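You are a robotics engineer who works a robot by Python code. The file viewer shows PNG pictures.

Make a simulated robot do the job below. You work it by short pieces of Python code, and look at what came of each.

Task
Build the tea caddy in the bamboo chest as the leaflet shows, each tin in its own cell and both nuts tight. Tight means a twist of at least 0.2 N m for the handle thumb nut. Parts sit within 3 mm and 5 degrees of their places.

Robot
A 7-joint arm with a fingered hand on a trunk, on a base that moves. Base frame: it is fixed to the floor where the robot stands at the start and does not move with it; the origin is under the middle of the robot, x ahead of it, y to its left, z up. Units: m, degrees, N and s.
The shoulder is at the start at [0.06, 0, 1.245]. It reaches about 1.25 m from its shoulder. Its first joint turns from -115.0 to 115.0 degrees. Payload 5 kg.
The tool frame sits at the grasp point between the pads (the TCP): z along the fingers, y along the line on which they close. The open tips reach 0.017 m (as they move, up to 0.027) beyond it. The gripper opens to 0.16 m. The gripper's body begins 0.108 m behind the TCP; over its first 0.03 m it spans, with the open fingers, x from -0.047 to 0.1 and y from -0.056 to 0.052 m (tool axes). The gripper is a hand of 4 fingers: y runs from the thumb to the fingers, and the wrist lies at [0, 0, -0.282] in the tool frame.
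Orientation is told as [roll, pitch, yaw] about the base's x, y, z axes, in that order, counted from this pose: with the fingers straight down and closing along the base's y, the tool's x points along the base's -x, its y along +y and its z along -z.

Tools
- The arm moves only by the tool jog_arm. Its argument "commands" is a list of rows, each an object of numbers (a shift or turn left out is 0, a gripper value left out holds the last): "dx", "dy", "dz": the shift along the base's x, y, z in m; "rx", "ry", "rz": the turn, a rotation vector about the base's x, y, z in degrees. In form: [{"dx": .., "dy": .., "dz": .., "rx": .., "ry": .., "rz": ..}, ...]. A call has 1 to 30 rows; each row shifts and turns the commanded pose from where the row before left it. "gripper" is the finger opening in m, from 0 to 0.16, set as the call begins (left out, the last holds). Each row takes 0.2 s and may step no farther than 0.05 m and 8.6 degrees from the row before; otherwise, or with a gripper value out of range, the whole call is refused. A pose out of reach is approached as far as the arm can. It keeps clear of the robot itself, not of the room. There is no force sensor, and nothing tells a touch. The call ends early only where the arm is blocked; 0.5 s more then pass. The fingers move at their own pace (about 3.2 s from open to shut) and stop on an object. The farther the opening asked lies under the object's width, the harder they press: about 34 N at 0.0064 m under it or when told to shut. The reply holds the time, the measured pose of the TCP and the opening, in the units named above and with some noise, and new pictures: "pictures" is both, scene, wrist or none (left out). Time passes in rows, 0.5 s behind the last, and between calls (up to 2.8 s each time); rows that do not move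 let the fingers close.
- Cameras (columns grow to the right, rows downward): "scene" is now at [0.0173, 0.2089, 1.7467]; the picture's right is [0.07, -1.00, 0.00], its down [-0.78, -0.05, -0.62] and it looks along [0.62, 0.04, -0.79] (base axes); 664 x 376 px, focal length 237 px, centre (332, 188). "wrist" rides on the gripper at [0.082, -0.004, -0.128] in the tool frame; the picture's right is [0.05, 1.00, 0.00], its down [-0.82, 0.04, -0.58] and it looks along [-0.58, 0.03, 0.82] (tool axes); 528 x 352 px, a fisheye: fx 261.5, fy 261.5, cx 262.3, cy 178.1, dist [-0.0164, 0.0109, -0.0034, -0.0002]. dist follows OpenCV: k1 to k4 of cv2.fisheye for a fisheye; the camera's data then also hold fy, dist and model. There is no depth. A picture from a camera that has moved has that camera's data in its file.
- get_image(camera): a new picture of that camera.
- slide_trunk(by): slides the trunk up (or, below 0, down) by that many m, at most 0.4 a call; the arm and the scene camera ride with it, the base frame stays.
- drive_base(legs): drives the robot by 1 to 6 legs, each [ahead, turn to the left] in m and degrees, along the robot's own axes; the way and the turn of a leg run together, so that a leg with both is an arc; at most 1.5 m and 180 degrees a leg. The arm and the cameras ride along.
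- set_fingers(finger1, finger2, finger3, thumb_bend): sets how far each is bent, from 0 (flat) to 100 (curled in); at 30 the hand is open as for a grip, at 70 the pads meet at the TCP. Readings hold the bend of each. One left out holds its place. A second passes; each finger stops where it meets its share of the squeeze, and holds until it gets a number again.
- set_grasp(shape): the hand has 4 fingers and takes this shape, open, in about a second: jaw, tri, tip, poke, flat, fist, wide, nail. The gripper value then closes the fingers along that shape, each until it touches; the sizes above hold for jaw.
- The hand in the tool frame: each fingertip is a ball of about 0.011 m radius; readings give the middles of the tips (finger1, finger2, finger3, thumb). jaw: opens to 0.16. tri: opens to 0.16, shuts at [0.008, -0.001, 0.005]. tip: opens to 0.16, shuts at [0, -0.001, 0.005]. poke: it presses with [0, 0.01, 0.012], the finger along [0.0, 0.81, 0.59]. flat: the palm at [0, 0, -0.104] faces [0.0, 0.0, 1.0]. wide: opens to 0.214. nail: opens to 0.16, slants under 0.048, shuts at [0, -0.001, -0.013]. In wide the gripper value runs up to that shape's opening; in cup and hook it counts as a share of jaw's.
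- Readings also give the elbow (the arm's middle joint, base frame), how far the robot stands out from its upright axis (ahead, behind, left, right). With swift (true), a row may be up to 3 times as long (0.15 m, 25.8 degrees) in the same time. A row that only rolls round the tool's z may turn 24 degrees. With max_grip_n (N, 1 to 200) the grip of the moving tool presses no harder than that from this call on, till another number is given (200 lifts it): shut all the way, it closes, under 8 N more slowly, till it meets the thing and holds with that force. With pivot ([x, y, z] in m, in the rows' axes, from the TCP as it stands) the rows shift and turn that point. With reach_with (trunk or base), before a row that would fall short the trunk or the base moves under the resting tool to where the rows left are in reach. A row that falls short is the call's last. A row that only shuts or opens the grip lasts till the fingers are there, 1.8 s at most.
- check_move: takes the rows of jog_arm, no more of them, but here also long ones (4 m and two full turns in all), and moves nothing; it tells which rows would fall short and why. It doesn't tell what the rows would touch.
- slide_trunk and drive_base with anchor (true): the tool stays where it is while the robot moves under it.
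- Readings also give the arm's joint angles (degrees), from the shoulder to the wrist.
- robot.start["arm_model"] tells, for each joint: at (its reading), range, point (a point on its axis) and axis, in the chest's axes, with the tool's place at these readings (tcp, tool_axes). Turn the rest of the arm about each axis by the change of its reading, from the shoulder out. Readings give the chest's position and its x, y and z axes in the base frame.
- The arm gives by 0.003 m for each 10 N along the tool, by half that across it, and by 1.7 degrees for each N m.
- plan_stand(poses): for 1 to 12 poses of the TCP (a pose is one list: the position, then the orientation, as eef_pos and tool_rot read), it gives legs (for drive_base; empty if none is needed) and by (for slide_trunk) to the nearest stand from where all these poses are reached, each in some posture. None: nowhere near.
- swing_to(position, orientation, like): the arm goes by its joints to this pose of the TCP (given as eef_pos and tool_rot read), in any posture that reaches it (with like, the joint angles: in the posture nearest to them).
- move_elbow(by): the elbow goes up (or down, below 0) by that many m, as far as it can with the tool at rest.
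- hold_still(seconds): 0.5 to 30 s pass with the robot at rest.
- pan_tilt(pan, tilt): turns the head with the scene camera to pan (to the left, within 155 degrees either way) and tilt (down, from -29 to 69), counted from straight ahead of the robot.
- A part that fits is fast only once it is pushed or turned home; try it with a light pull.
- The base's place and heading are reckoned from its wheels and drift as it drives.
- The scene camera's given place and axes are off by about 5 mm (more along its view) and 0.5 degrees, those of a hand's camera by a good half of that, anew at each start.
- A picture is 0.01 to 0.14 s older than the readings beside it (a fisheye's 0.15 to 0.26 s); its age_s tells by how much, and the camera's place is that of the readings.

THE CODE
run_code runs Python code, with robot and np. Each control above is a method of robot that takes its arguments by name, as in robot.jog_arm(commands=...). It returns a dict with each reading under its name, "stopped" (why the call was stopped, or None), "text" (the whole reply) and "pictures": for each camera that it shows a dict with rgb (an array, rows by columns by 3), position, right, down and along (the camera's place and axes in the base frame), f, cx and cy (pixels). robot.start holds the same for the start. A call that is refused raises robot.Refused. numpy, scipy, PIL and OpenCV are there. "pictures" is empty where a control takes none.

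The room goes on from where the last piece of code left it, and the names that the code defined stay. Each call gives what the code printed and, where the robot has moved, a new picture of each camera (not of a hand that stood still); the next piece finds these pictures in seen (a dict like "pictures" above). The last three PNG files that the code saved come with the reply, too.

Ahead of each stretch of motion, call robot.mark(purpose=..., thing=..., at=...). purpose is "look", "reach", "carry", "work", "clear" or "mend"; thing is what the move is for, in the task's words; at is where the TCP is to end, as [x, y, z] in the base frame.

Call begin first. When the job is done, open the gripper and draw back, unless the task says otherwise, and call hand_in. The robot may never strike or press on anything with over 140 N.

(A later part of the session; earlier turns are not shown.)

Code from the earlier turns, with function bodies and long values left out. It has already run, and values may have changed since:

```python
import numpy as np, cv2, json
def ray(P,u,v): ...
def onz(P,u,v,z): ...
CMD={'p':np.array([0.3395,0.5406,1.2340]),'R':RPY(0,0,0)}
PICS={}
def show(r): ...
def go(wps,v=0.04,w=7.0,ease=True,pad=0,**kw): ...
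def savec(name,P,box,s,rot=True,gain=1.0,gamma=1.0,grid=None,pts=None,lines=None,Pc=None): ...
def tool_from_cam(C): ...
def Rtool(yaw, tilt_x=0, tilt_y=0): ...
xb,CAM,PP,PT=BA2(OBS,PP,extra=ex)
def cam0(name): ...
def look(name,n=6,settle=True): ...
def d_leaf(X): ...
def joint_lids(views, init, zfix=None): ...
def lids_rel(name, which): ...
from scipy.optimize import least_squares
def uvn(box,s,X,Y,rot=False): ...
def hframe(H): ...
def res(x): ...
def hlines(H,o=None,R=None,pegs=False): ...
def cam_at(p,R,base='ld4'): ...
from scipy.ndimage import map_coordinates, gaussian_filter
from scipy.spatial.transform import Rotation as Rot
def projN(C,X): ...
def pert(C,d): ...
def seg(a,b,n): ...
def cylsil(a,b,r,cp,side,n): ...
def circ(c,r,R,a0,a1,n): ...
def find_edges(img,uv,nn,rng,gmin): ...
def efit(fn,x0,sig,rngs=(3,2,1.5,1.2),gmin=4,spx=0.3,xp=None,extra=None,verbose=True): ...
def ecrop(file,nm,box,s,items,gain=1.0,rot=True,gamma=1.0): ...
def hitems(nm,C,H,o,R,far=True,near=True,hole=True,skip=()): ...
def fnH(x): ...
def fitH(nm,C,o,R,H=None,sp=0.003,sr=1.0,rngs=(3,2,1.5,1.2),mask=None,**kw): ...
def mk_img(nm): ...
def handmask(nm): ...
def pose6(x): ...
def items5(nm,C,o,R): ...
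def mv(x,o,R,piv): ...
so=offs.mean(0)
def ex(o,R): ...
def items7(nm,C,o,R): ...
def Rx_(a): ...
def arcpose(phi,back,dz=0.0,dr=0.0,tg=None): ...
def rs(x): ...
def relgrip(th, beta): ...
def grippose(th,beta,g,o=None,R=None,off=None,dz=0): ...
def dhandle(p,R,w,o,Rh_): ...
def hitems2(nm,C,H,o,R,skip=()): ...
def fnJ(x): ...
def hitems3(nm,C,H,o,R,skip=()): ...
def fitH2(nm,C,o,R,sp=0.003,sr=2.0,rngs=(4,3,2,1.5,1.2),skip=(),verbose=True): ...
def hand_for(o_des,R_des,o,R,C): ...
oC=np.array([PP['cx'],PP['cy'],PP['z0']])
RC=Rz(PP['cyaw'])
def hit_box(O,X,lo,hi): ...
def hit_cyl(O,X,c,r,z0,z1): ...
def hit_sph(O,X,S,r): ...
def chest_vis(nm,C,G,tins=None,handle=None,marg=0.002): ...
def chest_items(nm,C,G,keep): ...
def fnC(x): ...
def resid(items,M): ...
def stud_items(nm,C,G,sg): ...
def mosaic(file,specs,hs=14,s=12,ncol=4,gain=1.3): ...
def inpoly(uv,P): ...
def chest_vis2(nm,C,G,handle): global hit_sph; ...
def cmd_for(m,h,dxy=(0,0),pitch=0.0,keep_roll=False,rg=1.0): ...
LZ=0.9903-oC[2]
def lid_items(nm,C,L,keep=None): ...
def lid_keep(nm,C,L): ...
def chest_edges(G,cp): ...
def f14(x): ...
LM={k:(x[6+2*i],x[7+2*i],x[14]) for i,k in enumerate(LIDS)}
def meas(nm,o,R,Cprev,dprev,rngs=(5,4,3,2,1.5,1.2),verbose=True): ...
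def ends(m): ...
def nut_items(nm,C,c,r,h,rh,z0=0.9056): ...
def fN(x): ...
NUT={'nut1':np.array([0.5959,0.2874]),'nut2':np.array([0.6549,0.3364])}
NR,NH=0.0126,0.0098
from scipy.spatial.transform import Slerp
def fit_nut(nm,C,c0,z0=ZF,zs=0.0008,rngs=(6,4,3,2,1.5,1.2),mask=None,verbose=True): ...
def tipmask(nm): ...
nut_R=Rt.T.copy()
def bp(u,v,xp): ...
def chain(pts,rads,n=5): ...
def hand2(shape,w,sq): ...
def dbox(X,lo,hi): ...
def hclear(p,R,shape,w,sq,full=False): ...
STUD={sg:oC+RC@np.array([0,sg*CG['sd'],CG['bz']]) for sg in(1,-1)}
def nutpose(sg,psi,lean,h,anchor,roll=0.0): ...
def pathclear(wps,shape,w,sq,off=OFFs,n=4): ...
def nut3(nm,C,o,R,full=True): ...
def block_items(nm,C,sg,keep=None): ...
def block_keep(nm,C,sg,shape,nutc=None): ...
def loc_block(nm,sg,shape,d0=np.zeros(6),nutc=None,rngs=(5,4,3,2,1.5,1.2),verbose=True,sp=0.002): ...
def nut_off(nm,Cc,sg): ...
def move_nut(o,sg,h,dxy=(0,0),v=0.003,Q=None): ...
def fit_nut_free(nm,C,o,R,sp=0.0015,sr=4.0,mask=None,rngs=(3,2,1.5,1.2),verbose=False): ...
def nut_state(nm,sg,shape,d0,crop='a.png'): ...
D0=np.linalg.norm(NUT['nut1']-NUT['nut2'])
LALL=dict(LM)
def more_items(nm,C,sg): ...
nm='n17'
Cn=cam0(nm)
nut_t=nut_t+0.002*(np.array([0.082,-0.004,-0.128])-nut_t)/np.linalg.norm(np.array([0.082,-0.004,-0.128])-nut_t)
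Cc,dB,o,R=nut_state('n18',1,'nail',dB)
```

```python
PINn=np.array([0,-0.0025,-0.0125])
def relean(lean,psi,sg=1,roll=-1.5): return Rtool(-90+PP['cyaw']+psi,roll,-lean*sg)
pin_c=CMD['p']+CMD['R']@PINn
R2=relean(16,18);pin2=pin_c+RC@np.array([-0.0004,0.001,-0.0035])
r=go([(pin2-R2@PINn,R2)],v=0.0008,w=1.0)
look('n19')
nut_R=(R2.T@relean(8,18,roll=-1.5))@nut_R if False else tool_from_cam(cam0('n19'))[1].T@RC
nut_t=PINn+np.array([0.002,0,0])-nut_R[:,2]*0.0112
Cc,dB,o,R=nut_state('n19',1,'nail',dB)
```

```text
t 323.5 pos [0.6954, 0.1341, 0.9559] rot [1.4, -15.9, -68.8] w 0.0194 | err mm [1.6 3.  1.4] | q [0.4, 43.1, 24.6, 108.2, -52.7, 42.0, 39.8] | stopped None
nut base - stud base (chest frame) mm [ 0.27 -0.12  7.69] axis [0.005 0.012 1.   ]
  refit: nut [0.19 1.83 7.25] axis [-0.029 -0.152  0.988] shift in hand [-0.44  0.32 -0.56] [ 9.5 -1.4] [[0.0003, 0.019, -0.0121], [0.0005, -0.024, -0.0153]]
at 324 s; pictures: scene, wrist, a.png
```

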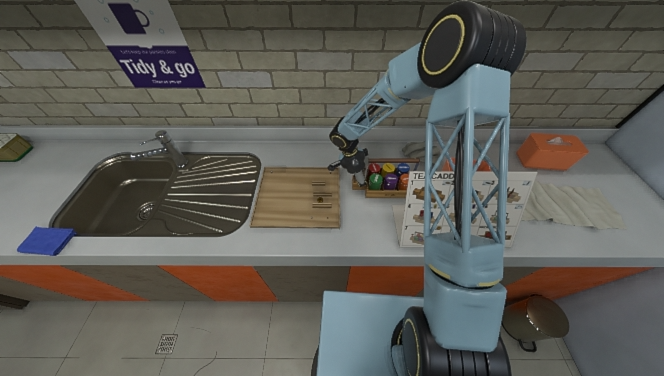

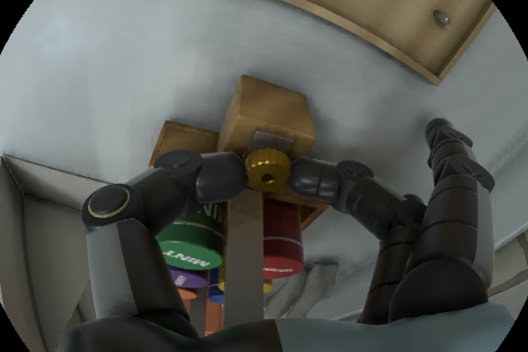

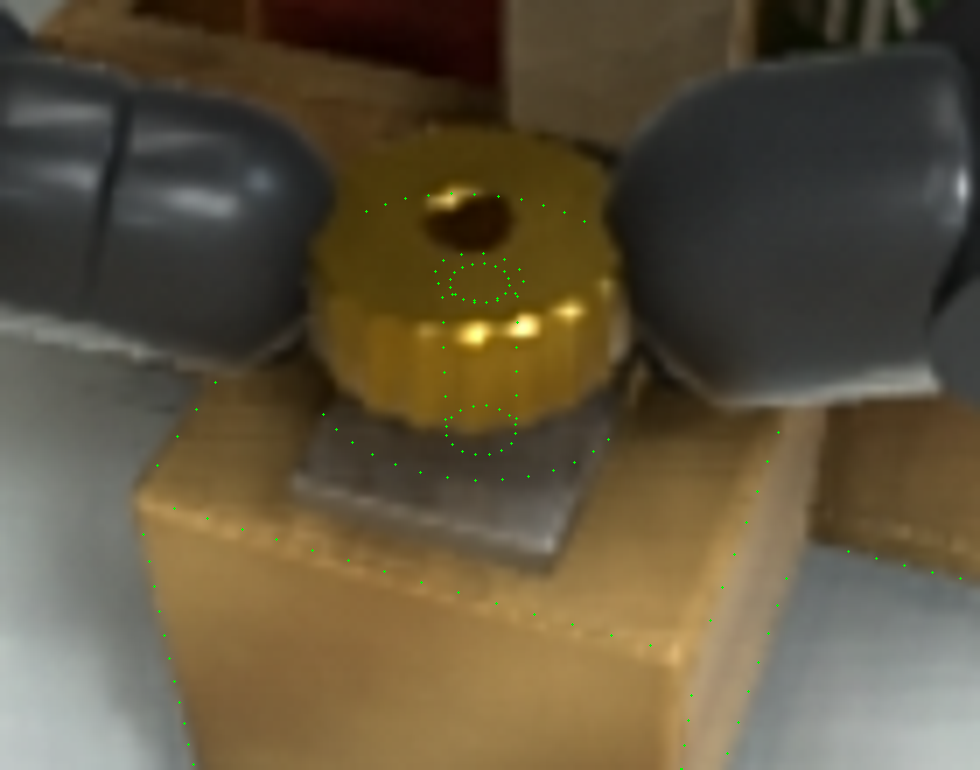

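```python
def nut_h(nm,Cc,sg,h0,rngs=(5,4,3,2,1.5,1.2),verbose=False,hs=None):
    m=tipmask(nm)
    def it0(x): return nut3(nm,Cc,STUD[sg]+RC@np.array([x[0],x[1],x[2]]),RC)
    best=None
    for hh in (hs if hs is not None else [h0]):
        x0=np.array([0,0,hh]);keep=[~m(projN(Cc,X)) for _,_,X,_,_ in it0(x0)]
        f=lambda x:[(a,b,X[k],T[k],l) for (a,b,X,T,l),k in zip(it0(x),keep) if k.any() and l!='near']
        dv=RC.T@(Cc['position']-STUD[sg]);dv=dv[:2]/np.linalg.norm(dv[:2])
        x,sd,M=efit(f,x0,[0.001,0.001,0.005],rngs=rngs,verbose=verbose,extra=lambda x:[x[:2]@dv/0.00002])
        q=np.concatenate([np.where(ok,np.minimum(np.abs(((projN(C,X)-e)*nn).sum(1)),1.5),1.5) for (_,C,X,T,l),(e,nn,ok) in zip(f(x),M)]).mean()
        if best is None or q<best[0]: best=(q,x,f(x))
    return best
def state(nm,sg,shape,h0,d0,crop='a.png',hs=None):
    Cc,dB,it=loc_block(nm,sg,shape,d0=d0*0.7,nutc=STUD[sg]+[0,0,h0+0.005],verbose=False)
    q,x,itn=nut_h(nm,Cc,sg,h0,hs=hs)
    pt,Rt=tool_from_cam(Cc);tp=np.array(PICS[nm]['reading']['fingertips'])[[1,3]];W=(pt+tp@Rt.T-STUD[sg])@RC
    print(nm,'nut',np.round(x*1000,2),'q',round(q,2),'pinch mid',np.round(W.mean(0)*1000,1),'tips z',np.round(W[:,2]*1000,1),'cam',np.round(dB*[1e3,1e3,1e3,1,1,1],2))
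    if crop: ecrop(crop,nm,(195,100,335,210),7,it+itn,gain=1.5)
    return Cc,dB,x,W
_=state('n18',1,'nail',0.0115,dB,crop='b.png')
Cc,dB,xn,W=state('n19',1,'nail',0.011,dB,hs=[0.009,0.011,0.013])
```

```text
n18 nut [ 0.3   0.11 12.89] q 0.46 pinch mid [ 0.7 -2.  22.6] tips z [21.9 23.3] cam [ 2.56  1.06 -1.86 -0.67  0.35 -0.6 ]
n19 nut [ 0.62  0.23 12.42] q 0.48 pinch mid [ 0.7 -1.1 20.5] tips z [19.4 21.7] cam [ 1.04  1.65 -2.23 -0.69  0.24 -0.67]
at 324 s; pictures: b.png, a.png
```

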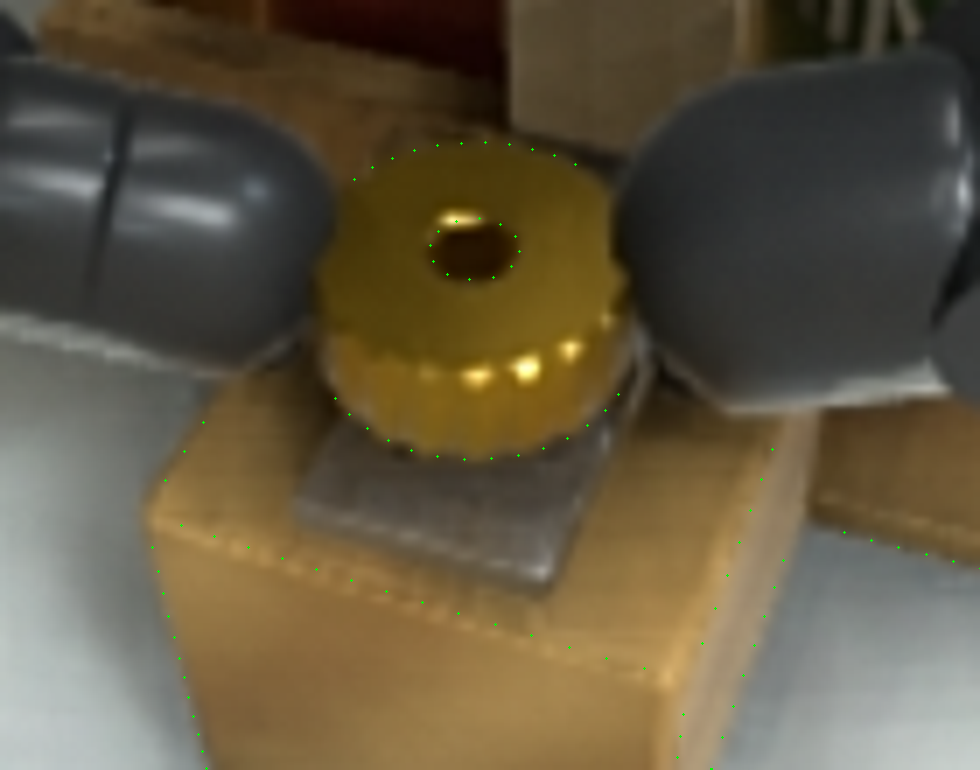

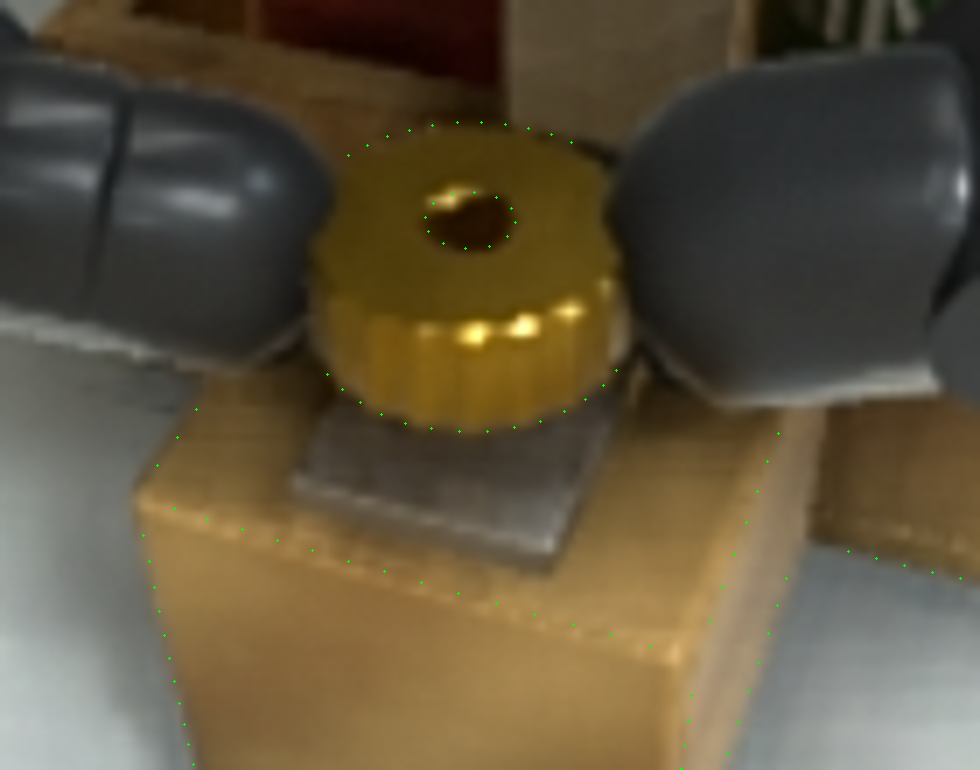

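```python
for shape,PN in(('nail',PINn),('tip',np.array([0,-0.001,0.005]))):
  for lean in(22,30,38,46):
    row=[]
    for psi in(60,50,45,40,-30,-35,-40,-45,-50):
        c=[kv for hh in(0.019,0.0145) for w,sq in((0.02,True),(0.033,False)) for kv in hclear(*nutpose(1,psi,lean,hh,PN,-1.0),shape,w,sq,full=True).items() if kv[0] not in('block','foot')]
        k=min(c,key=lambda kv:kv[1]);row.append('%d:%s%d'%(psi,k[0][:2],k[1]))
    print(shape,lean,' '.join(row))
```

```text
nail 22 60:ti-13 50:ti-4 45:ti0 40:ti4 -30:ti6 -35:ti0 -40:ti-6 -45:ti-12 -50:ti-13
nail 30 60:ti-10 50:ti-2 45:ti1 40:ti5 -30:ti7 -35:ti1 -40:ti-4 -45:ti-9 -50:ti-11
nail 38 60:ti-9 50:ti-1 45:ti2 40:ti6 -30:ti7 -35:ti1 -40:ti-4 -45:ti-8 -50:ti-11
nail 46 60:ti-7 50:ti-1 45:ti3 40:up7 -30:ti8 -35:ti2 -40:ti-3 -45:ti-8 -50:ti-11
tip 22 60:up-2 50:up2 45:up5 40:up7 -30:ti8 -35:ti2 -40:ti-4 -45:ti-9 -50:ti-11
tip 30 60:up-2 50:up2 45:up5 40:up7 -30:ti10 -35:ti3 -40:ti-3 -45:ti-8 -50:ti-11
tip 38 60:up-2 50:up3 45:up5 40:up7 -30:ti12 -35:ti5 -40:ti-2 -45:ti-7 -50:ti-11
tip 46 60:up-2 50:up3 45:up5 40:up7 -30:up14 -35:ti7 -40:ti0 -45:ti-6 -50:ti-10
at 324 s; pictures: none, as the robot has not moved
```

```python
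pt,Rt=tool_from_cam(Cc);OFF1=pt-CMD['p'];print('off',OFF1)
def turn_wps(sg,psi0,psi1,lean0,lean1,h0,h1,PN,off,roll=-1.5,dxy=(0,0),step=8.0):
    n=max(1,int(np.ceil(abs(psi1-psi0)/step)));out=[]
    for f in np.linspace(0,1,n+1)[1:]:
        p,R=nutpose(sg,psi0+f*(psi1-psi0),lean0+f*(lean1-lean0),h0+f*(h1-h0),PN,roll)
        out.append((p-off+RC@np.array([dxy[0],dxy[1],0]),R))
    return out
robot.mark(purpose='work',thing='first thumb nut',at=(STUD[1]+[0,0,0.005]).tolist())
wps=turn_wps(1,18,-30,16,22,0.0205,0.0195,PINn,OFF1,dxy=(0.0003,-0.0005))
print(wps[0][0]-CMD['p'],pathclear(wps,'nail',0.02,True,OFF1,1))
r=go(wps,v=0.01,w=8.3,ease=False)
look('t1')
Cc,dB,xn,W=state('t1',1,'nail',0.012,dB*0,hs=[0.010,0.012,0.014])
```

```text
off [0.006  0.0005 0.0002]
[-0.0009  0.0007  0.0009] [('foot', 7), ('foot', 7), ('foot', 7), ('foot', 6), ('foot', 6), ('foot', 5)]
t 325.6 pos [0.6901, 0.131, 0.957] rot [1.6, -21.9, -116.8] w 0.0195 | err mm [0.3 1.8 2.1] | q [-5.7, 48.3, 18.6, 95.6, -35.2, 59.3, 70.8] | stopped None
t1 nut [-0.64  0.29 11.05] q 0.5 pinch mid [-0.6  0.2 18.9] tips z [19.1 18.7] cam [ 0.15 -0.1  -2.92 -1.27 -0.57  0.39]
at 326 s; pictures: scene, wrist, a.png
```

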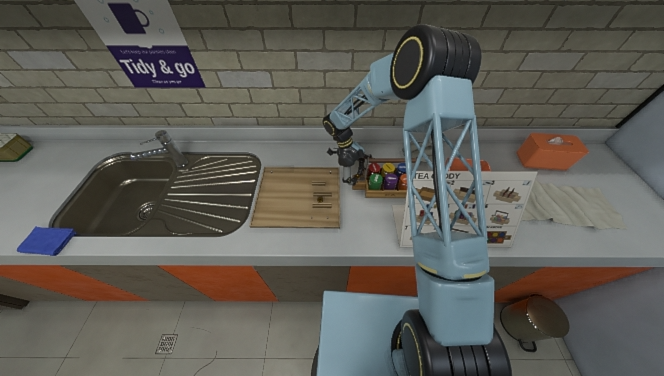

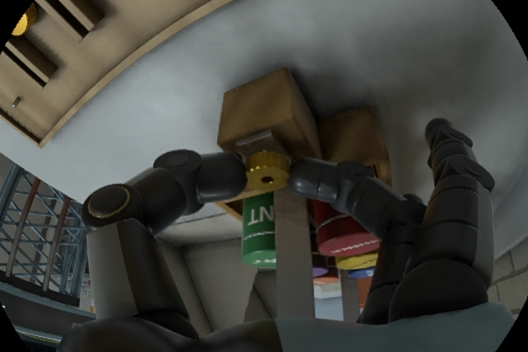

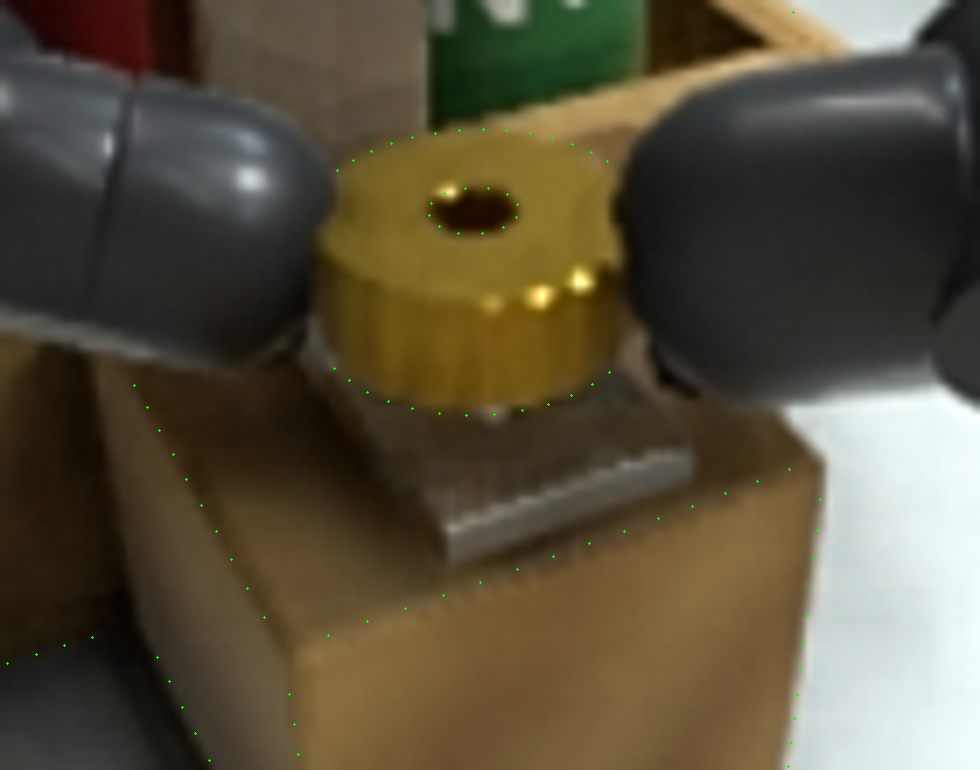

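```python
def rows_for(wps):
    rows=[];p,R=CMD['p'].copy(),CMD['R'].copy()
    for p2,R2 in wps:
        d=p2-p;rv=np.degrees(Rot.from_matrix(R2@R.T).as_rotvec())
        rows.append(dict(dx=float(d[0]),dy=float(d[1]),dz=float(d[2]),rx=float(rv[0]),ry=float(rv[1]),rz=float(rv[2])));p,R=p2,R2
    return rows
def jog(wps,lead=0,quiet=False,**kw):
    rows=[dict(dx=0.0)]*lead+rows_for(wps)
    r=robot.jog_arm(commands=rows,**kw)
    if wps: CMD['p'],CMD['R']=wps[-1][0].copy(),wps[-1][1].copy()
    if quiet:
        LASTR[0]=r
        if r['stopped']: print('STOPPED',r['stopped'])
    else: show(r)
    return r
LASTR=[None]
OFF1=np.array([0.0054,0.0003,0.0])
back=turn_wps(1,-30,38,22,22,0.0195,0.019,PINn,OFF1,step=8.5)
print(pathclear(back,'nail',0.033,False,OFF1,1))
r=jog(back,lead=1,gripper=0.033);print(r['fingertips'])
look('t2');_=state('t2',1,'nail',0.012,dB*0,hs=[0.010,0.012,0.014],crop='b.png')
fwd=turn_wps(1,38,-30,22,22,0.019,0.0187,PINn,OFF1,step=8.5)
r=jog(fwd,lead=1,gripper=0.020,max_grip_n=8);print(r['fingertips'])
look('t3');Cc,dB,xn,W=state('t3',1,'nail',0.012,dB*0,hs=[0.010,0.012,0.014])
```

```text
[('block', 7), ('block', 7), ('block', 7), ('block', 7), ('block', 7), ('block', 6), ('block', 6), ('foot', 6)]
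t 329.4 pos [0.695, 0.1362, 0.9555] rot [1.3, -21.9, -48.1] w 0.0337 | err mm [0.2 2.5 0.9] | q [-3.2, 41.1, 21.8, 113.6, -67.1, 36.9, 35.5] | stopped None
[[0.0299, 0.1236, -0.0135], [0.0, 0.0272, -0.0117], [-0.0304, 0.1224, -0.013], [0.0002, -0.0301, -0.0139]]
t2 nut [ 0.22  0.19 12.53] q 0.64 pinch mid [ 0.3  1.7 18.5] tips z [17.9 19. ] cam [ 0.84 -0.71  0.58  0.01  0.64  0.12]
t 333.0 pos [0.6894, 0.1333, 0.9558] rot [1.6, -22.1, -116.7] w 0.0208 | err mm [-0.6  3.4  1.5] | q [-6.2, 48.5, 18.3, 95.3, -35.1, 59.4, 70.8] | stopped None
[[0.0298, 0.1016, 0.0011], [-0.0003, 0.0196, -0.0115], [-0.0302, 0.1104, -0.0046], [0.0007, -0.0233, -0.0139]]
t3 nut [-0.69  0.31 11.25] q 0.54 pinch mid [ 0.5  1.7 18.3] tips z [18.6 17.9] cam [-0.97 -0.12 -2.6  -0.87 -0.4   0.41]
at 333 s; pictures: scene, wrist, b.png, a.png
```

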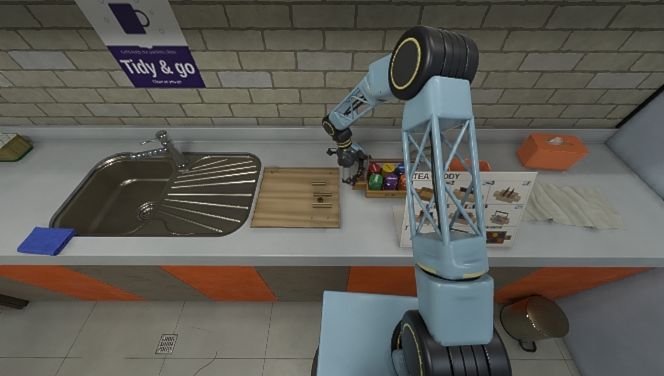

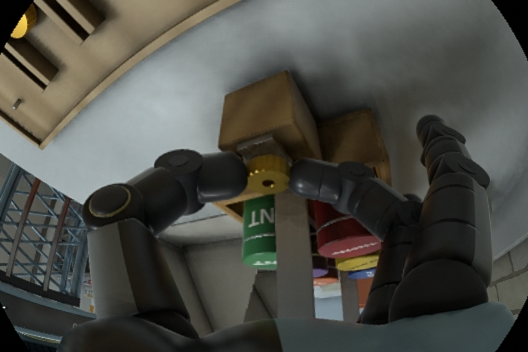

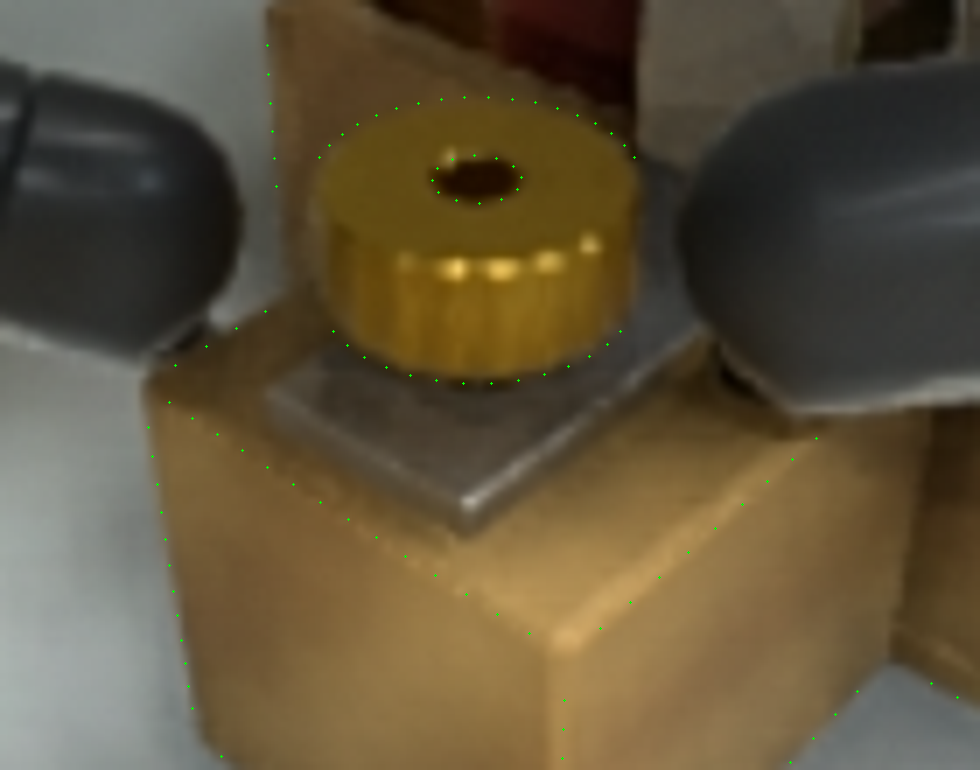

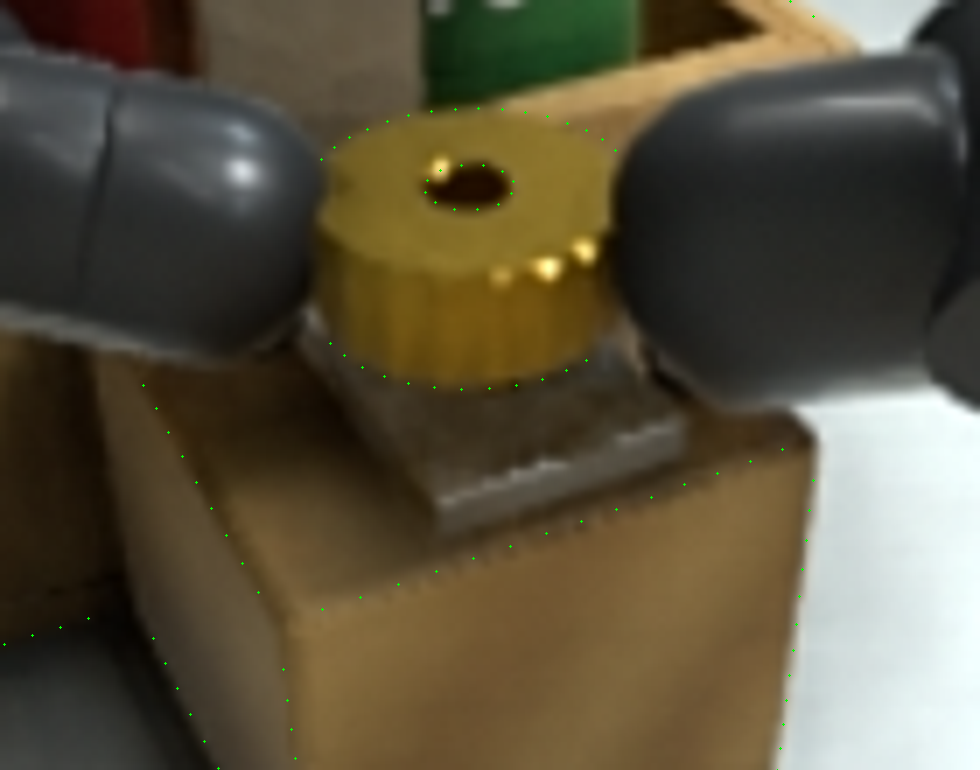

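```python
def reg(nmA,nmB,CA,CB,pts):
    """3D shift (world) of surface points that makes picture B match picture A"""
    A=gaussian_filter(np.asarray(PICS[nmA]['rgb'],float),(0.6,0.6,0));B=gaussian_filter(np.asarray(PICS[nmB]['rgb'],float),(0.6,0.6,0))
    ua=projN(CA,pts);sa=np.stack([map_coordinates(A[...,c],[ua[:,1],ua[:,0]],order=3) for c in range(3)],1);ub=projN(CB,pts)
    def rs(x):
        sb=np.stack([map_coordinates(B[...,c],[ub[:,1]+x[1],ub[:,0]+x[0]],order=1) for c in range(3)],1)
        return (sb*x[2]+x[3]-sa).ravel()
    s=least_squares(rs,[0,0,1,0],loss='soft_l1',f_scale=5,diff_step=None,x_scale=[1,1,0.1,10],jac='3-point');return s.x[:2],np.std(s.fun)
def grid(xs,ys,z,sg=1): return np.array([STUD[sg]+RC@np.array([x,sg*y,z]) for x in xs for y in ys])
def dh(nmA,nmB,CA,CB,h,sg=1):
    foot=grid(np.linspace(-0.014,0.014,40),np.linspace(0.006,0.021,25),0.002,sg)
    top=np.array([STUD[sg]+[r_*np.cos(a),r_*np.sin(a),h+NH] for r_ in np.linspace(0.001,0.006,10) for a in np.linspace(0,6.28,30)])
    f,sf=reg(nmA,nmB,CA,CB,foot);t_,st=reg(nmA,nmB,CA,CB,top)
    c=STUD[sg]+[0,0,h+NH];k=(projN(CB,c+[0,0,0.001])-projN(CB,c))[0]
    print('foot',np.round(f,2),'top',np.round(t_,2),'px/mm',np.round(k,2),'dh mm',round(float((t_-f)@k/(k@k)),2),round(sf,1),round(st,1))
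Ct1=loc_block('t1',1,'nail',nutc=STUD[1]+[0,0,0.017],verbose=False)[0];Ct3=loc_block('t3',1,'nail',nutc=STUD[1]+[0,0,0.017],verbose=False)[0]
dh('t1','t3',Ct1,Ct3,0.0111)
```

```text
foot [-0.02  0.59] top [0.26 0.31] px/mm [0.05 1.61] dh mm -0.17 4.6 4.9
at 333 s; pictures: none, as the robot has not moved
```

```python
for n in PICS:
    if PICS[n].get('model')=='fisheye':
        C=cam0(n);a=projN(C,np.array([[0.72,-0.3,0.95],[0.6,-0.1,0.91]]))
        if 0<a[0,0]<528 and 0<a[0,1]<315: print(n,np.round(C['position'],2),np.round(a).tolist(),end='; ')
savec('a.png',PICS['S9'],(390,120,560,260),6,rot=False,gain=1.1)
ecrop('b.png','blue5',(0,100,400,352),3,[],gain=1.4)
ecrop('c.png','orange3',(100,0,528,352),2,[],gain=1.4)
```

```text
W0 [0.26 0.53 1.36] [[12.0, 208.0], [38.0, 174.0]]; tray1 [0.44 0.3  1.26] [[5.0, 206.0], [49.0, 153.0]]; chest1 [0.4  0.02 1.26] [[90.0, 213.0], [180.0, 149.0]]; leaf1 [ 0.34 -0.15  1.24] [[173.0, 233.0], [286.0, 174.0]]; leaf2 [ 0.35 -0.31  1.23] [[258.0, 231.0], [380.0, 169.0]]; ld5 [0.66 0.09 1.15] [[247.0, 303.0], [150.0, 195.0]]; ld11 [0.67 0.1  1.12] [[248.0, 308.0], [149.0, 202.0]]; A3 [ 0.8  -0.01  1.15] [[468.0, 145.0], [298.0, 201.0]]; A4 [ 0.8  -0.01  1.14] [[473.0, 151.0], [297.0, 206.0]]; A5 [ 0.8  -0.01  1.14] [[477.0, 149.0], [301.0, 204.0]]; A6 [ 0.8  -0.    1.13] [[483.0, 154.0], [304.0, 211.0]]; A7 [ 0.8  -0.    1.12] [[488.0, 159.0], [306.0, 217.0]]; A8 [ 0.8  -0.    1.08] [[507.0, 177.0], [313.0, 241.0]]; A9 [ 0.8  -0.01  1.14] [[476.0, 150.0], [301.0, 205.0]]; B3 [0.73 0.05 1.15] [[517.0, 128.0], [366.0, 187.0]]; B4 [0.73 0.05 1.15] [[515.0, 130.0], [364.0, 189.0]]; B5 [0.73 0.05 1.14] [[518.0, 137.0], [363.0, 196.0]]; B6 [0.73 0.05 1.13] [[522.0, 139.0], [367.0, 199.0]]; red1 [0.54 0.36 1.14] [[433.0, 313.0], [384.0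, 281.0]]; red3 [0.76 0.14 1.17] [[334.0, 295.0], [223.0, 231.0]]; red5 [0.75 0.14 1.15] [[336.0, 302.0], [222.0, 239.0]]; yellow3 [0.76 0.08 1.17] [[326.0, 279.0], [198.0, 200.0]]; yellow4 [0.76 0.08 1.11] [[331.0, 312.0], [190.0, 236.0]]; yellow5 [0.76 0.08 1.15] [[326.0, 289.0], [195.0, 211.0]]; blue3 [0.76 0.02 1.17] [[316.0, 261.0], [174.0, 167.0]]; blue4 [0.76 0.01 1.11] [[321.0, 298.0], [155.0, 200.0]]; blue5 [0.76 0.01 1.15] [[315.0, 272.0], [166.0, 176.0]]; fix3 [0.72 0.23 1.2 ] [[251.0, 311.0], [185.0, 233.0]]; h8 [0.68 0.45 1.23] [[252.0, 289.0], [194.0, 257.0]]; h9 [0.67 0.59 1.06] [[225.0, 201.0], [179.0, 188.0]]; h10 [0.67 0.59 1.06] [[225.0, 202.0], [180.0, 189.0]]; n12 [0.65 0.23 1.08] [[184.0, 302.0], [130.0, 224.0]]; n13 [0.65 0.23 1.07] [[184.0, 307.0], [127.0, 229.0]]; n14 [0.65 0.23 1.07] [[184.0, 309.0], [127.0, 232.0]]; n15 [0.65 0.23 1.07] [[183.0, 308.0], [126.0, 231.0]]; n16 [0.65 0.23 1.07] [[184.0, 309.0], [127.0, 233.0]]; n17 [0.65 0.23 1.07] [[184.0, 309.0], [126.0, 232.0]]; n18 [0.65 0.23 1.07] [[184.0, 310.0], [125.0, 233.0]]; n19 [0.65 0.23 1.06] [[185.0, 299.0], [126.0, 226.0]]; t1 [0.74 0.25 1.04] [[362.0, 275.0], [271.0, 238.0]]; t2 [0.61 0.22 1.04] [[114.0, 264.0], [72.0, 185.0]]; t3 [0.74 0.25 1.04] [[361.0, 274.0], [270.0, 237.0]];
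at 333 s; pictures: a.png, b.png, c.png
```

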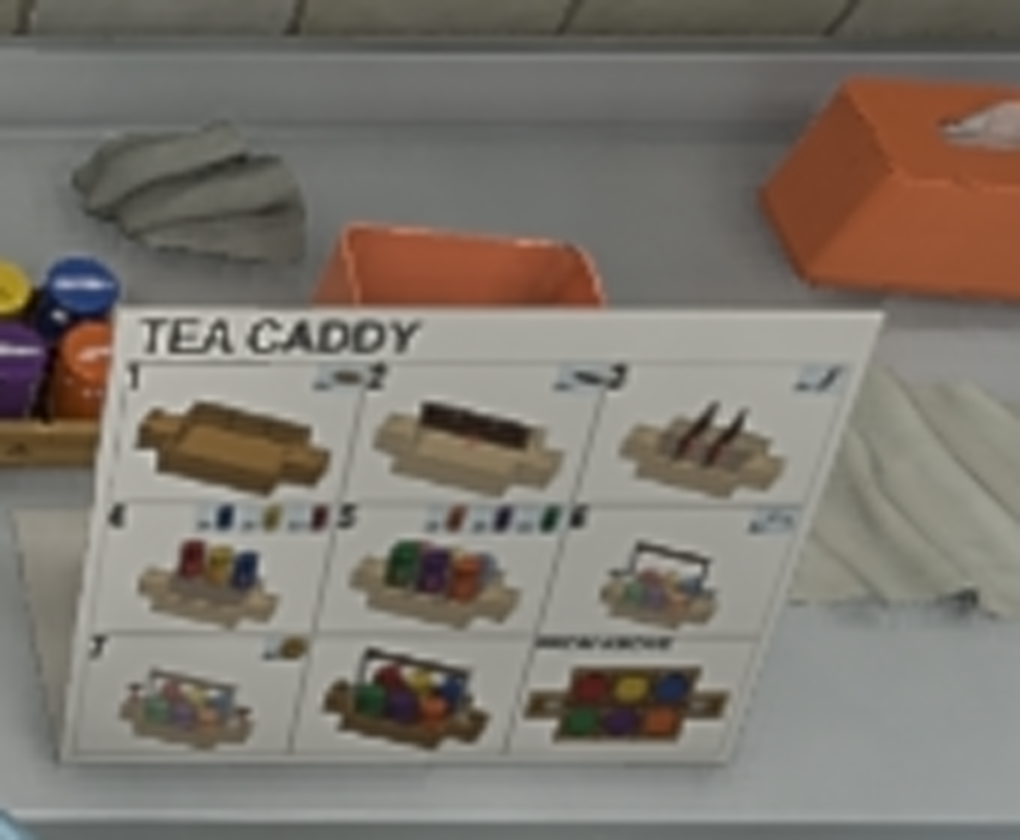

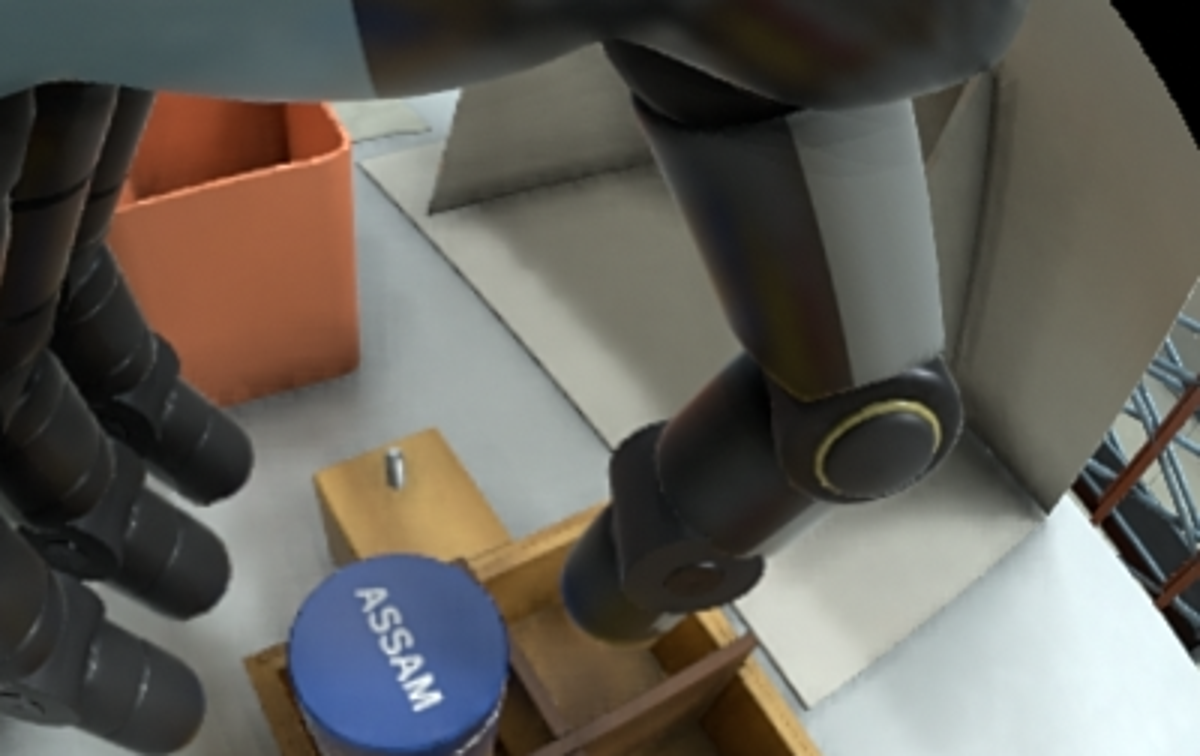

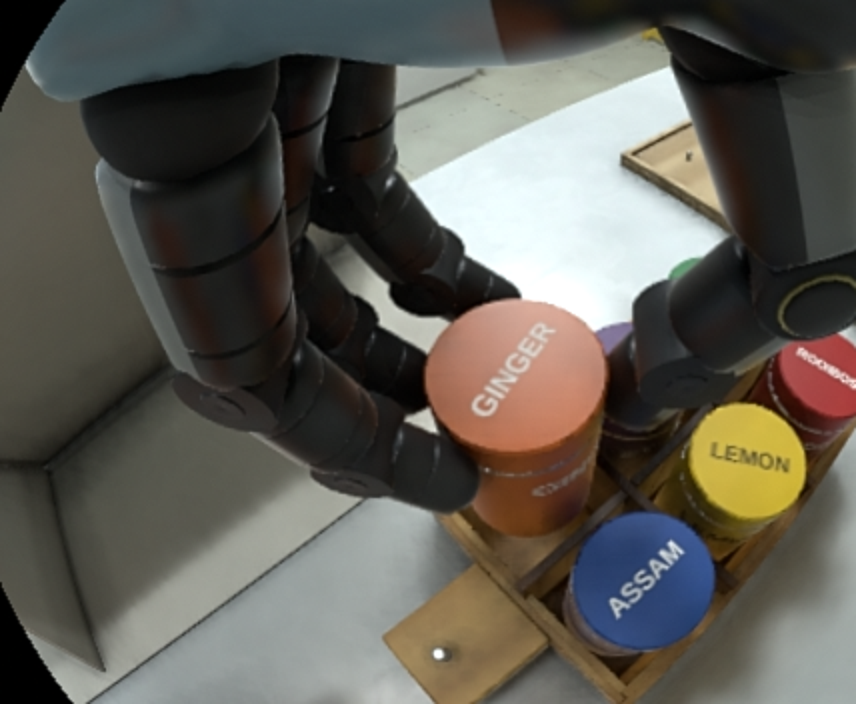

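```python
C=cam0('blue5');b=(0,100,400,352)
def U(X,Y): return uvn(b,3,X,Y,True)
c0=np.array(onz(C,*U(355,371),0.9011));c1=np.array(onz(C,*U(225,407),0.9011));print('tub bottom',c0,c1)
dirn=(c1-c0)/np.linalg.norm(c1-c0);nrm=np.cross(dirn,[0,0,1])
for uv in[(345,147),(230,177),(118,210)]:
    o_,d_=ray(C,*U(*uv));t_=((c0-o_)@nrm)/(d_@nrm);print('tub top',o_+t_*d_)
print('strut foot',onz(C,*U(430,213),0.903),'base back edge',onz(C,*U(360,163),0.903),onz(C,*U(806,709),0.903),'front',onz(C,*U(1045,514),0.903),onz(C,*U(650,165),0.903))
S=PICS['S9'];sb=(390,120,560,260)
for lab,uv,z in[('tub back L',(350,225),1.0),('tub back R',(580,243),1.0),('cloth',(130,245),0.905),('cloth',(300,262),0.905),('cloth',(70,183),0.905)]:
    u,v=uvn(sb,6,*uv);print(lab,np.round(onz(S,u-so[0],v-so[1],z),3))
for X in[(0.6,-0.25,0.95),(0.6,-0.15,1.0),(0.62,-0.2,1.1),(0.6,-0.25,1.15)]:print(X,d_leaf(np.array([X])))
```

```text
tub bottom [ 0.6927 -0.2427  0.9011] [ 0.7551 -0.2464  0.9011]
tub top [ 0.6872 -0.2423  1.0172]
tub top [ 0.7308 -0.2449  1.0155]
tub top [ 0.7732 -0.2475  1.0147]
strut foot [ 0.6082 -0.351   0.903 ] base back edge [ 0.6243 -0.4285  0.903 ] [ 0.6014 -0.0175  0.903 ] front [ 0.4109 -0.0301  0.903 ] [ 0.4454 -0.3569  0.903 ]
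tub back L [ 0.803 -0.263  1.   ]
tub back R [ 0.796 -0.427  1.   ]
cloth [ 0.868 -0.137  0.905]
cloth [ 0.857 -0.272  0.905]
cloth [ 0.939 -0.096  0.905]
(0.6, -0.25, 0.95) [0.1313]
(0.6, -0.15, 1.0) [0.1111]
(0.62, -0.2, 1.1) [0.0748]
(0.6, -0.25, 1.15) [0.0297]
at 333 s; pictures: none, as the robot has not moved
```

```python
TUB=((0.683,-0.43,0.9),(0.80,-0.242,1.018))
_hc=hclear
def hclear(p,R,shape,w,sq,full=False):
    o=_hc(p,R,shape,w,sq,True);S,r=hand2(shape,w,sq);W=p+S@R.T
    o['tub']=int(round(1000*np.min(dbox(W,*TUB)-r)))
    return o if full else sorted(o.items(),key=lambda kv:kv[1])[:3]
TH0=np.array([0,-0.119,-0.014])
pk,Rk=nutpose(1,0,10,0.0222+0.013+0.026,TH0,0.0)
p0=CMD['p'].copy();R0_=CMD['R'].copy();sl=Slerp([0,1],Rot.from_matrix([R0_,Rk]))
wps=[(p0+[0,0.001,0.012],sl(0.1).as_matrix()),(p0+[0.004,0.004,0.028],sl(0.35).as_matrix()),(p0+[0.04,0.008,0.036],sl(0.7).as_matrix()),(pk-OFF1,Rk)]
print(pk,pathclear(wps,'nail',0.034,False,OFF1))
robot.mark(purpose='reach',thing='first thumb nut',at=(pk-[0,0,0.026]).tolist())
r=jog([],lead=1,gripper=0.034)
r=go(wps,v=0.02,w=7)
r=robot.set_fingers(thumb_bend=3);show(r);print(r['bend'],r['fingertips'])
look('k1')
Cn=cam0('k1')
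ecrop('a.png','k1',(0,40,200,220),5,nut3('k1',Cn,STUD[1]+[0,0,0.012],RC)+block_items('k1',Cn,1),gain=1.5)
```

```text
[0.8139 0.1405 0.9946] [('block', 9), ('upright', 18), ('upright', 30), ('upright', 30)]
t 335.0 pos [0.6911, 0.1318, 0.9546] rot [1.7, -22.1, -116.5] w 0.0337 | err mm [1.1 1.9 0.3] | q [-6.1, 48.5, 18.3, 95.4, -35.2, 59.3, 70.7] | stopped None
t 337.3 pos [0.8102, 0.142, 0.9965] rot [-0.2, -10.3, -86.5] w 0.0337 | err mm [1.7 1.8 1.9] | q [3.0, 51.1, 27.8, 84.0, -38.0, 57.5, 35.8] | stopped None
t 338.5 pos [0.81, 0.1419, 0.9967] rot [-0.1, -10.3, -86.5] w 0.1637 | err mm [1.5 1.7 2.1] | q [3.0, 51.0, 27.7, 84.1, -38.1, 57.4, 35.9] | stopped None
[1.0, 66.0, 1.0, 42.0] [[0.0303, 0.1258, -0.0148], [0.0003, 0.0266, -0.0107], [-0.0302, 0.1249, -0.0149], [0.0001, -0.051, -0.0054]]
at 339 s; pictures: scene, wrist, a.png
```

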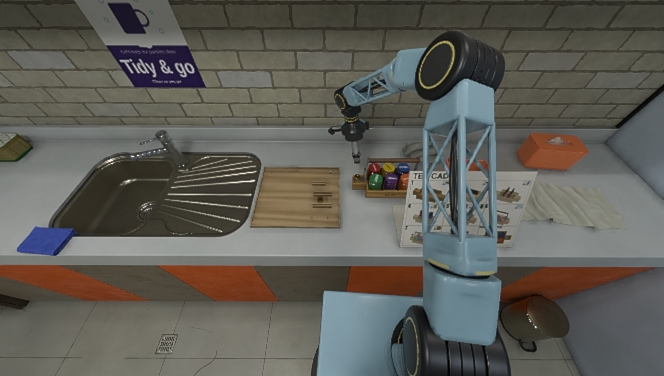

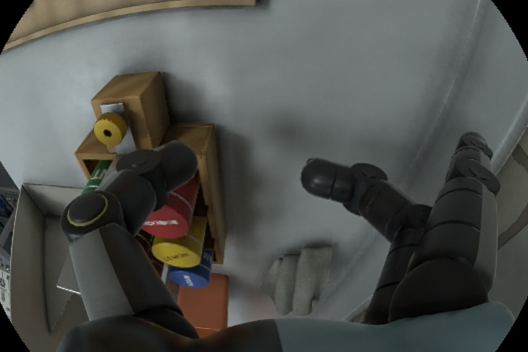

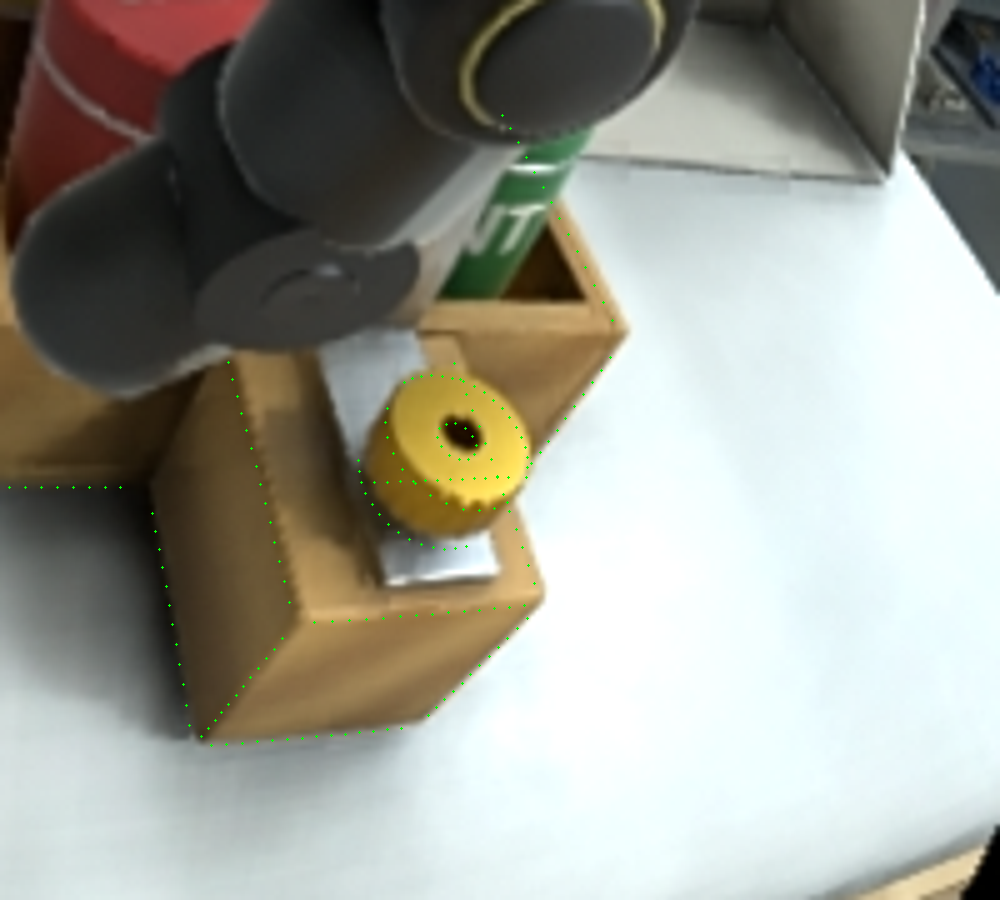

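```python
print(PICS['k1']['reading']['text'][:300])
r=robot.hold_still(seconds=1.0);show(r);print(r['bend'],r['fingertips'])
```

```text
time: 339.0
eef_pos: [0.81, 0.1419, 0.9967]
tool_rot: [-0.1, -10.3, -86.5]
width: 0.1687
shape: fingers
bend: [1.0, 66.0, 1.0, 42.0]
fingertips: [[0.0303, 0.1258, -0.0148], [0.0003, 0.0266, -0.0107], [-0.0302, 0.1249, -0.0149], [-0.0002, -0.0557, -0.0002]]
joint angles: [3.0, 51.0, 27.7, 84.1, -38.1
t 340.0 pos [0.81, 0.1419, 0.9967] rot [-0.1, -10.3, -86.5] w 0.1751 | err mm [1.5 1.7 2.1] | q [3.0, 51.1, 27.7, 84.1, -38.1, 57.4, 35.9] | stopped None
[1.0, 66.0, 1.0, 42.0] [[0.0303, 0.1258, -0.0148], [0.0003, 0.0266, -0.0107], [-0.0302, 0.1249, -0.0149], [0.0004, -0.0625, 0.0014]]
at 340 s; pictures: scene, wrist
```

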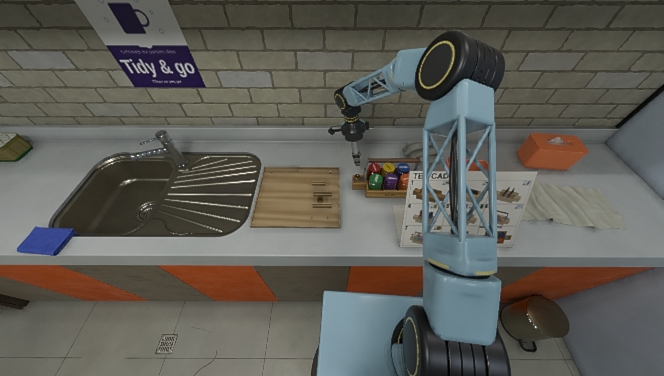

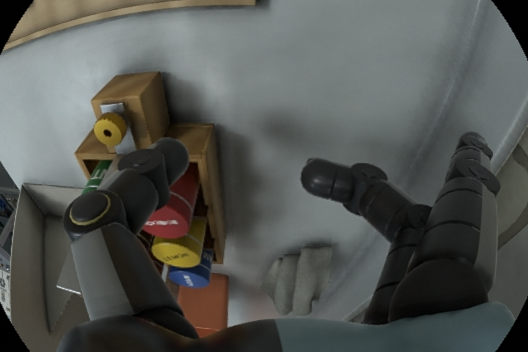

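```python
C=cam0('k1')
ecrop('a.png','k1',(330,0,528,330),3,[],gain=1.5,rot=False)
for uv in[(400,130),(850,130),(20,130)]:
    u,v=uvn(sb,6,*uv);print(np.round(onz(S,u-so[0],v-so[1],0.9011),3))
for uv in[(484,10),(476,70),(460,120),(395,260)]: print(np.round(onz(C,*uv,0.9011),3))
```

```text
[ 1.032 -0.398  0.901]
[ 1.059 -0.798  0.901]
[ 1.009 -0.061  0.901]
[0.995 0.271 0.901]
[1.015 0.21  0.901]
[1.027 0.149 0.901]
[ 1.108 -0.172  0.901]
at 340 s; pictures: a.png
```

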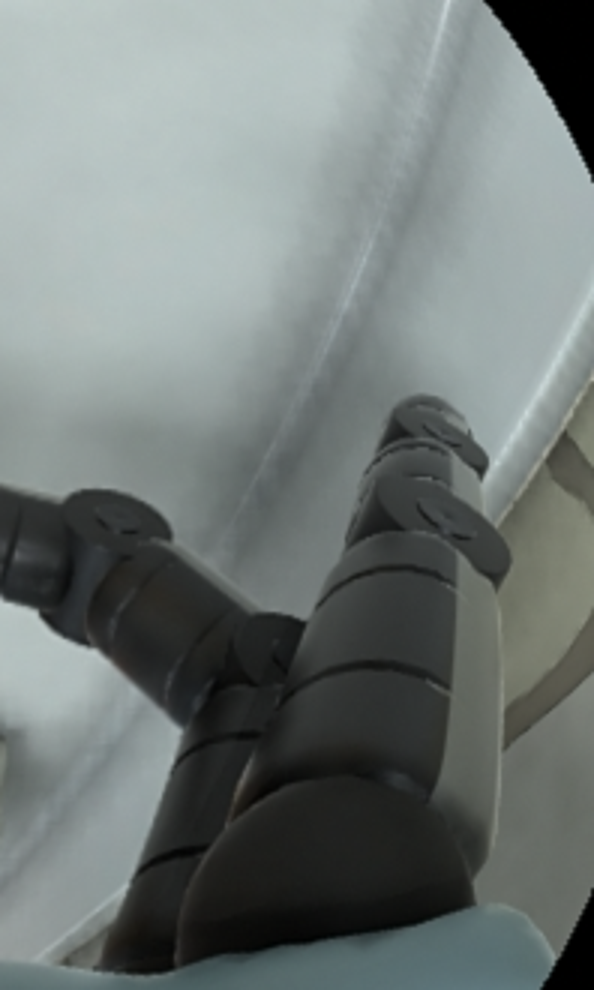

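```python
r=robot.set_grasp(shape='wide');show(r);print(r['bend'],r['fingertips'])
look('k2');print(PICS['k2']['reading']['fingertips'])
Cn=cam0('k2')
ecrop('a.png','k2',(20,40,220,260),5,[],gain=1.5)
```

```text
t 340.9 pos [0.81, 0.1419, 0.9967] rot [-0.1, -10.3, -86.5] w 0.1735 | err mm [1.5 1.7 2.1] | q [3.0, 51.1, 27.7, 84.1, -38.1, 57.4, 35.9] | stopped None
[8.0, 12.0, 8.0, 34.0] [[0.0295, 0.1186, -0.0121], [-0.0005, 0.1137, -0.009], [-0.0303, 0.119, -0.0117], [-0.0002, -0.1166, -0.0131]]
[[0.0299, 0.1192, -0.0128], [0.0, 0.1186, -0.0125], [-0.0303, 0.119, -0.0117], [-0.0002, -0.1197, -0.0157]]
at 341 s; pictures: scene, wrist, a.png
```

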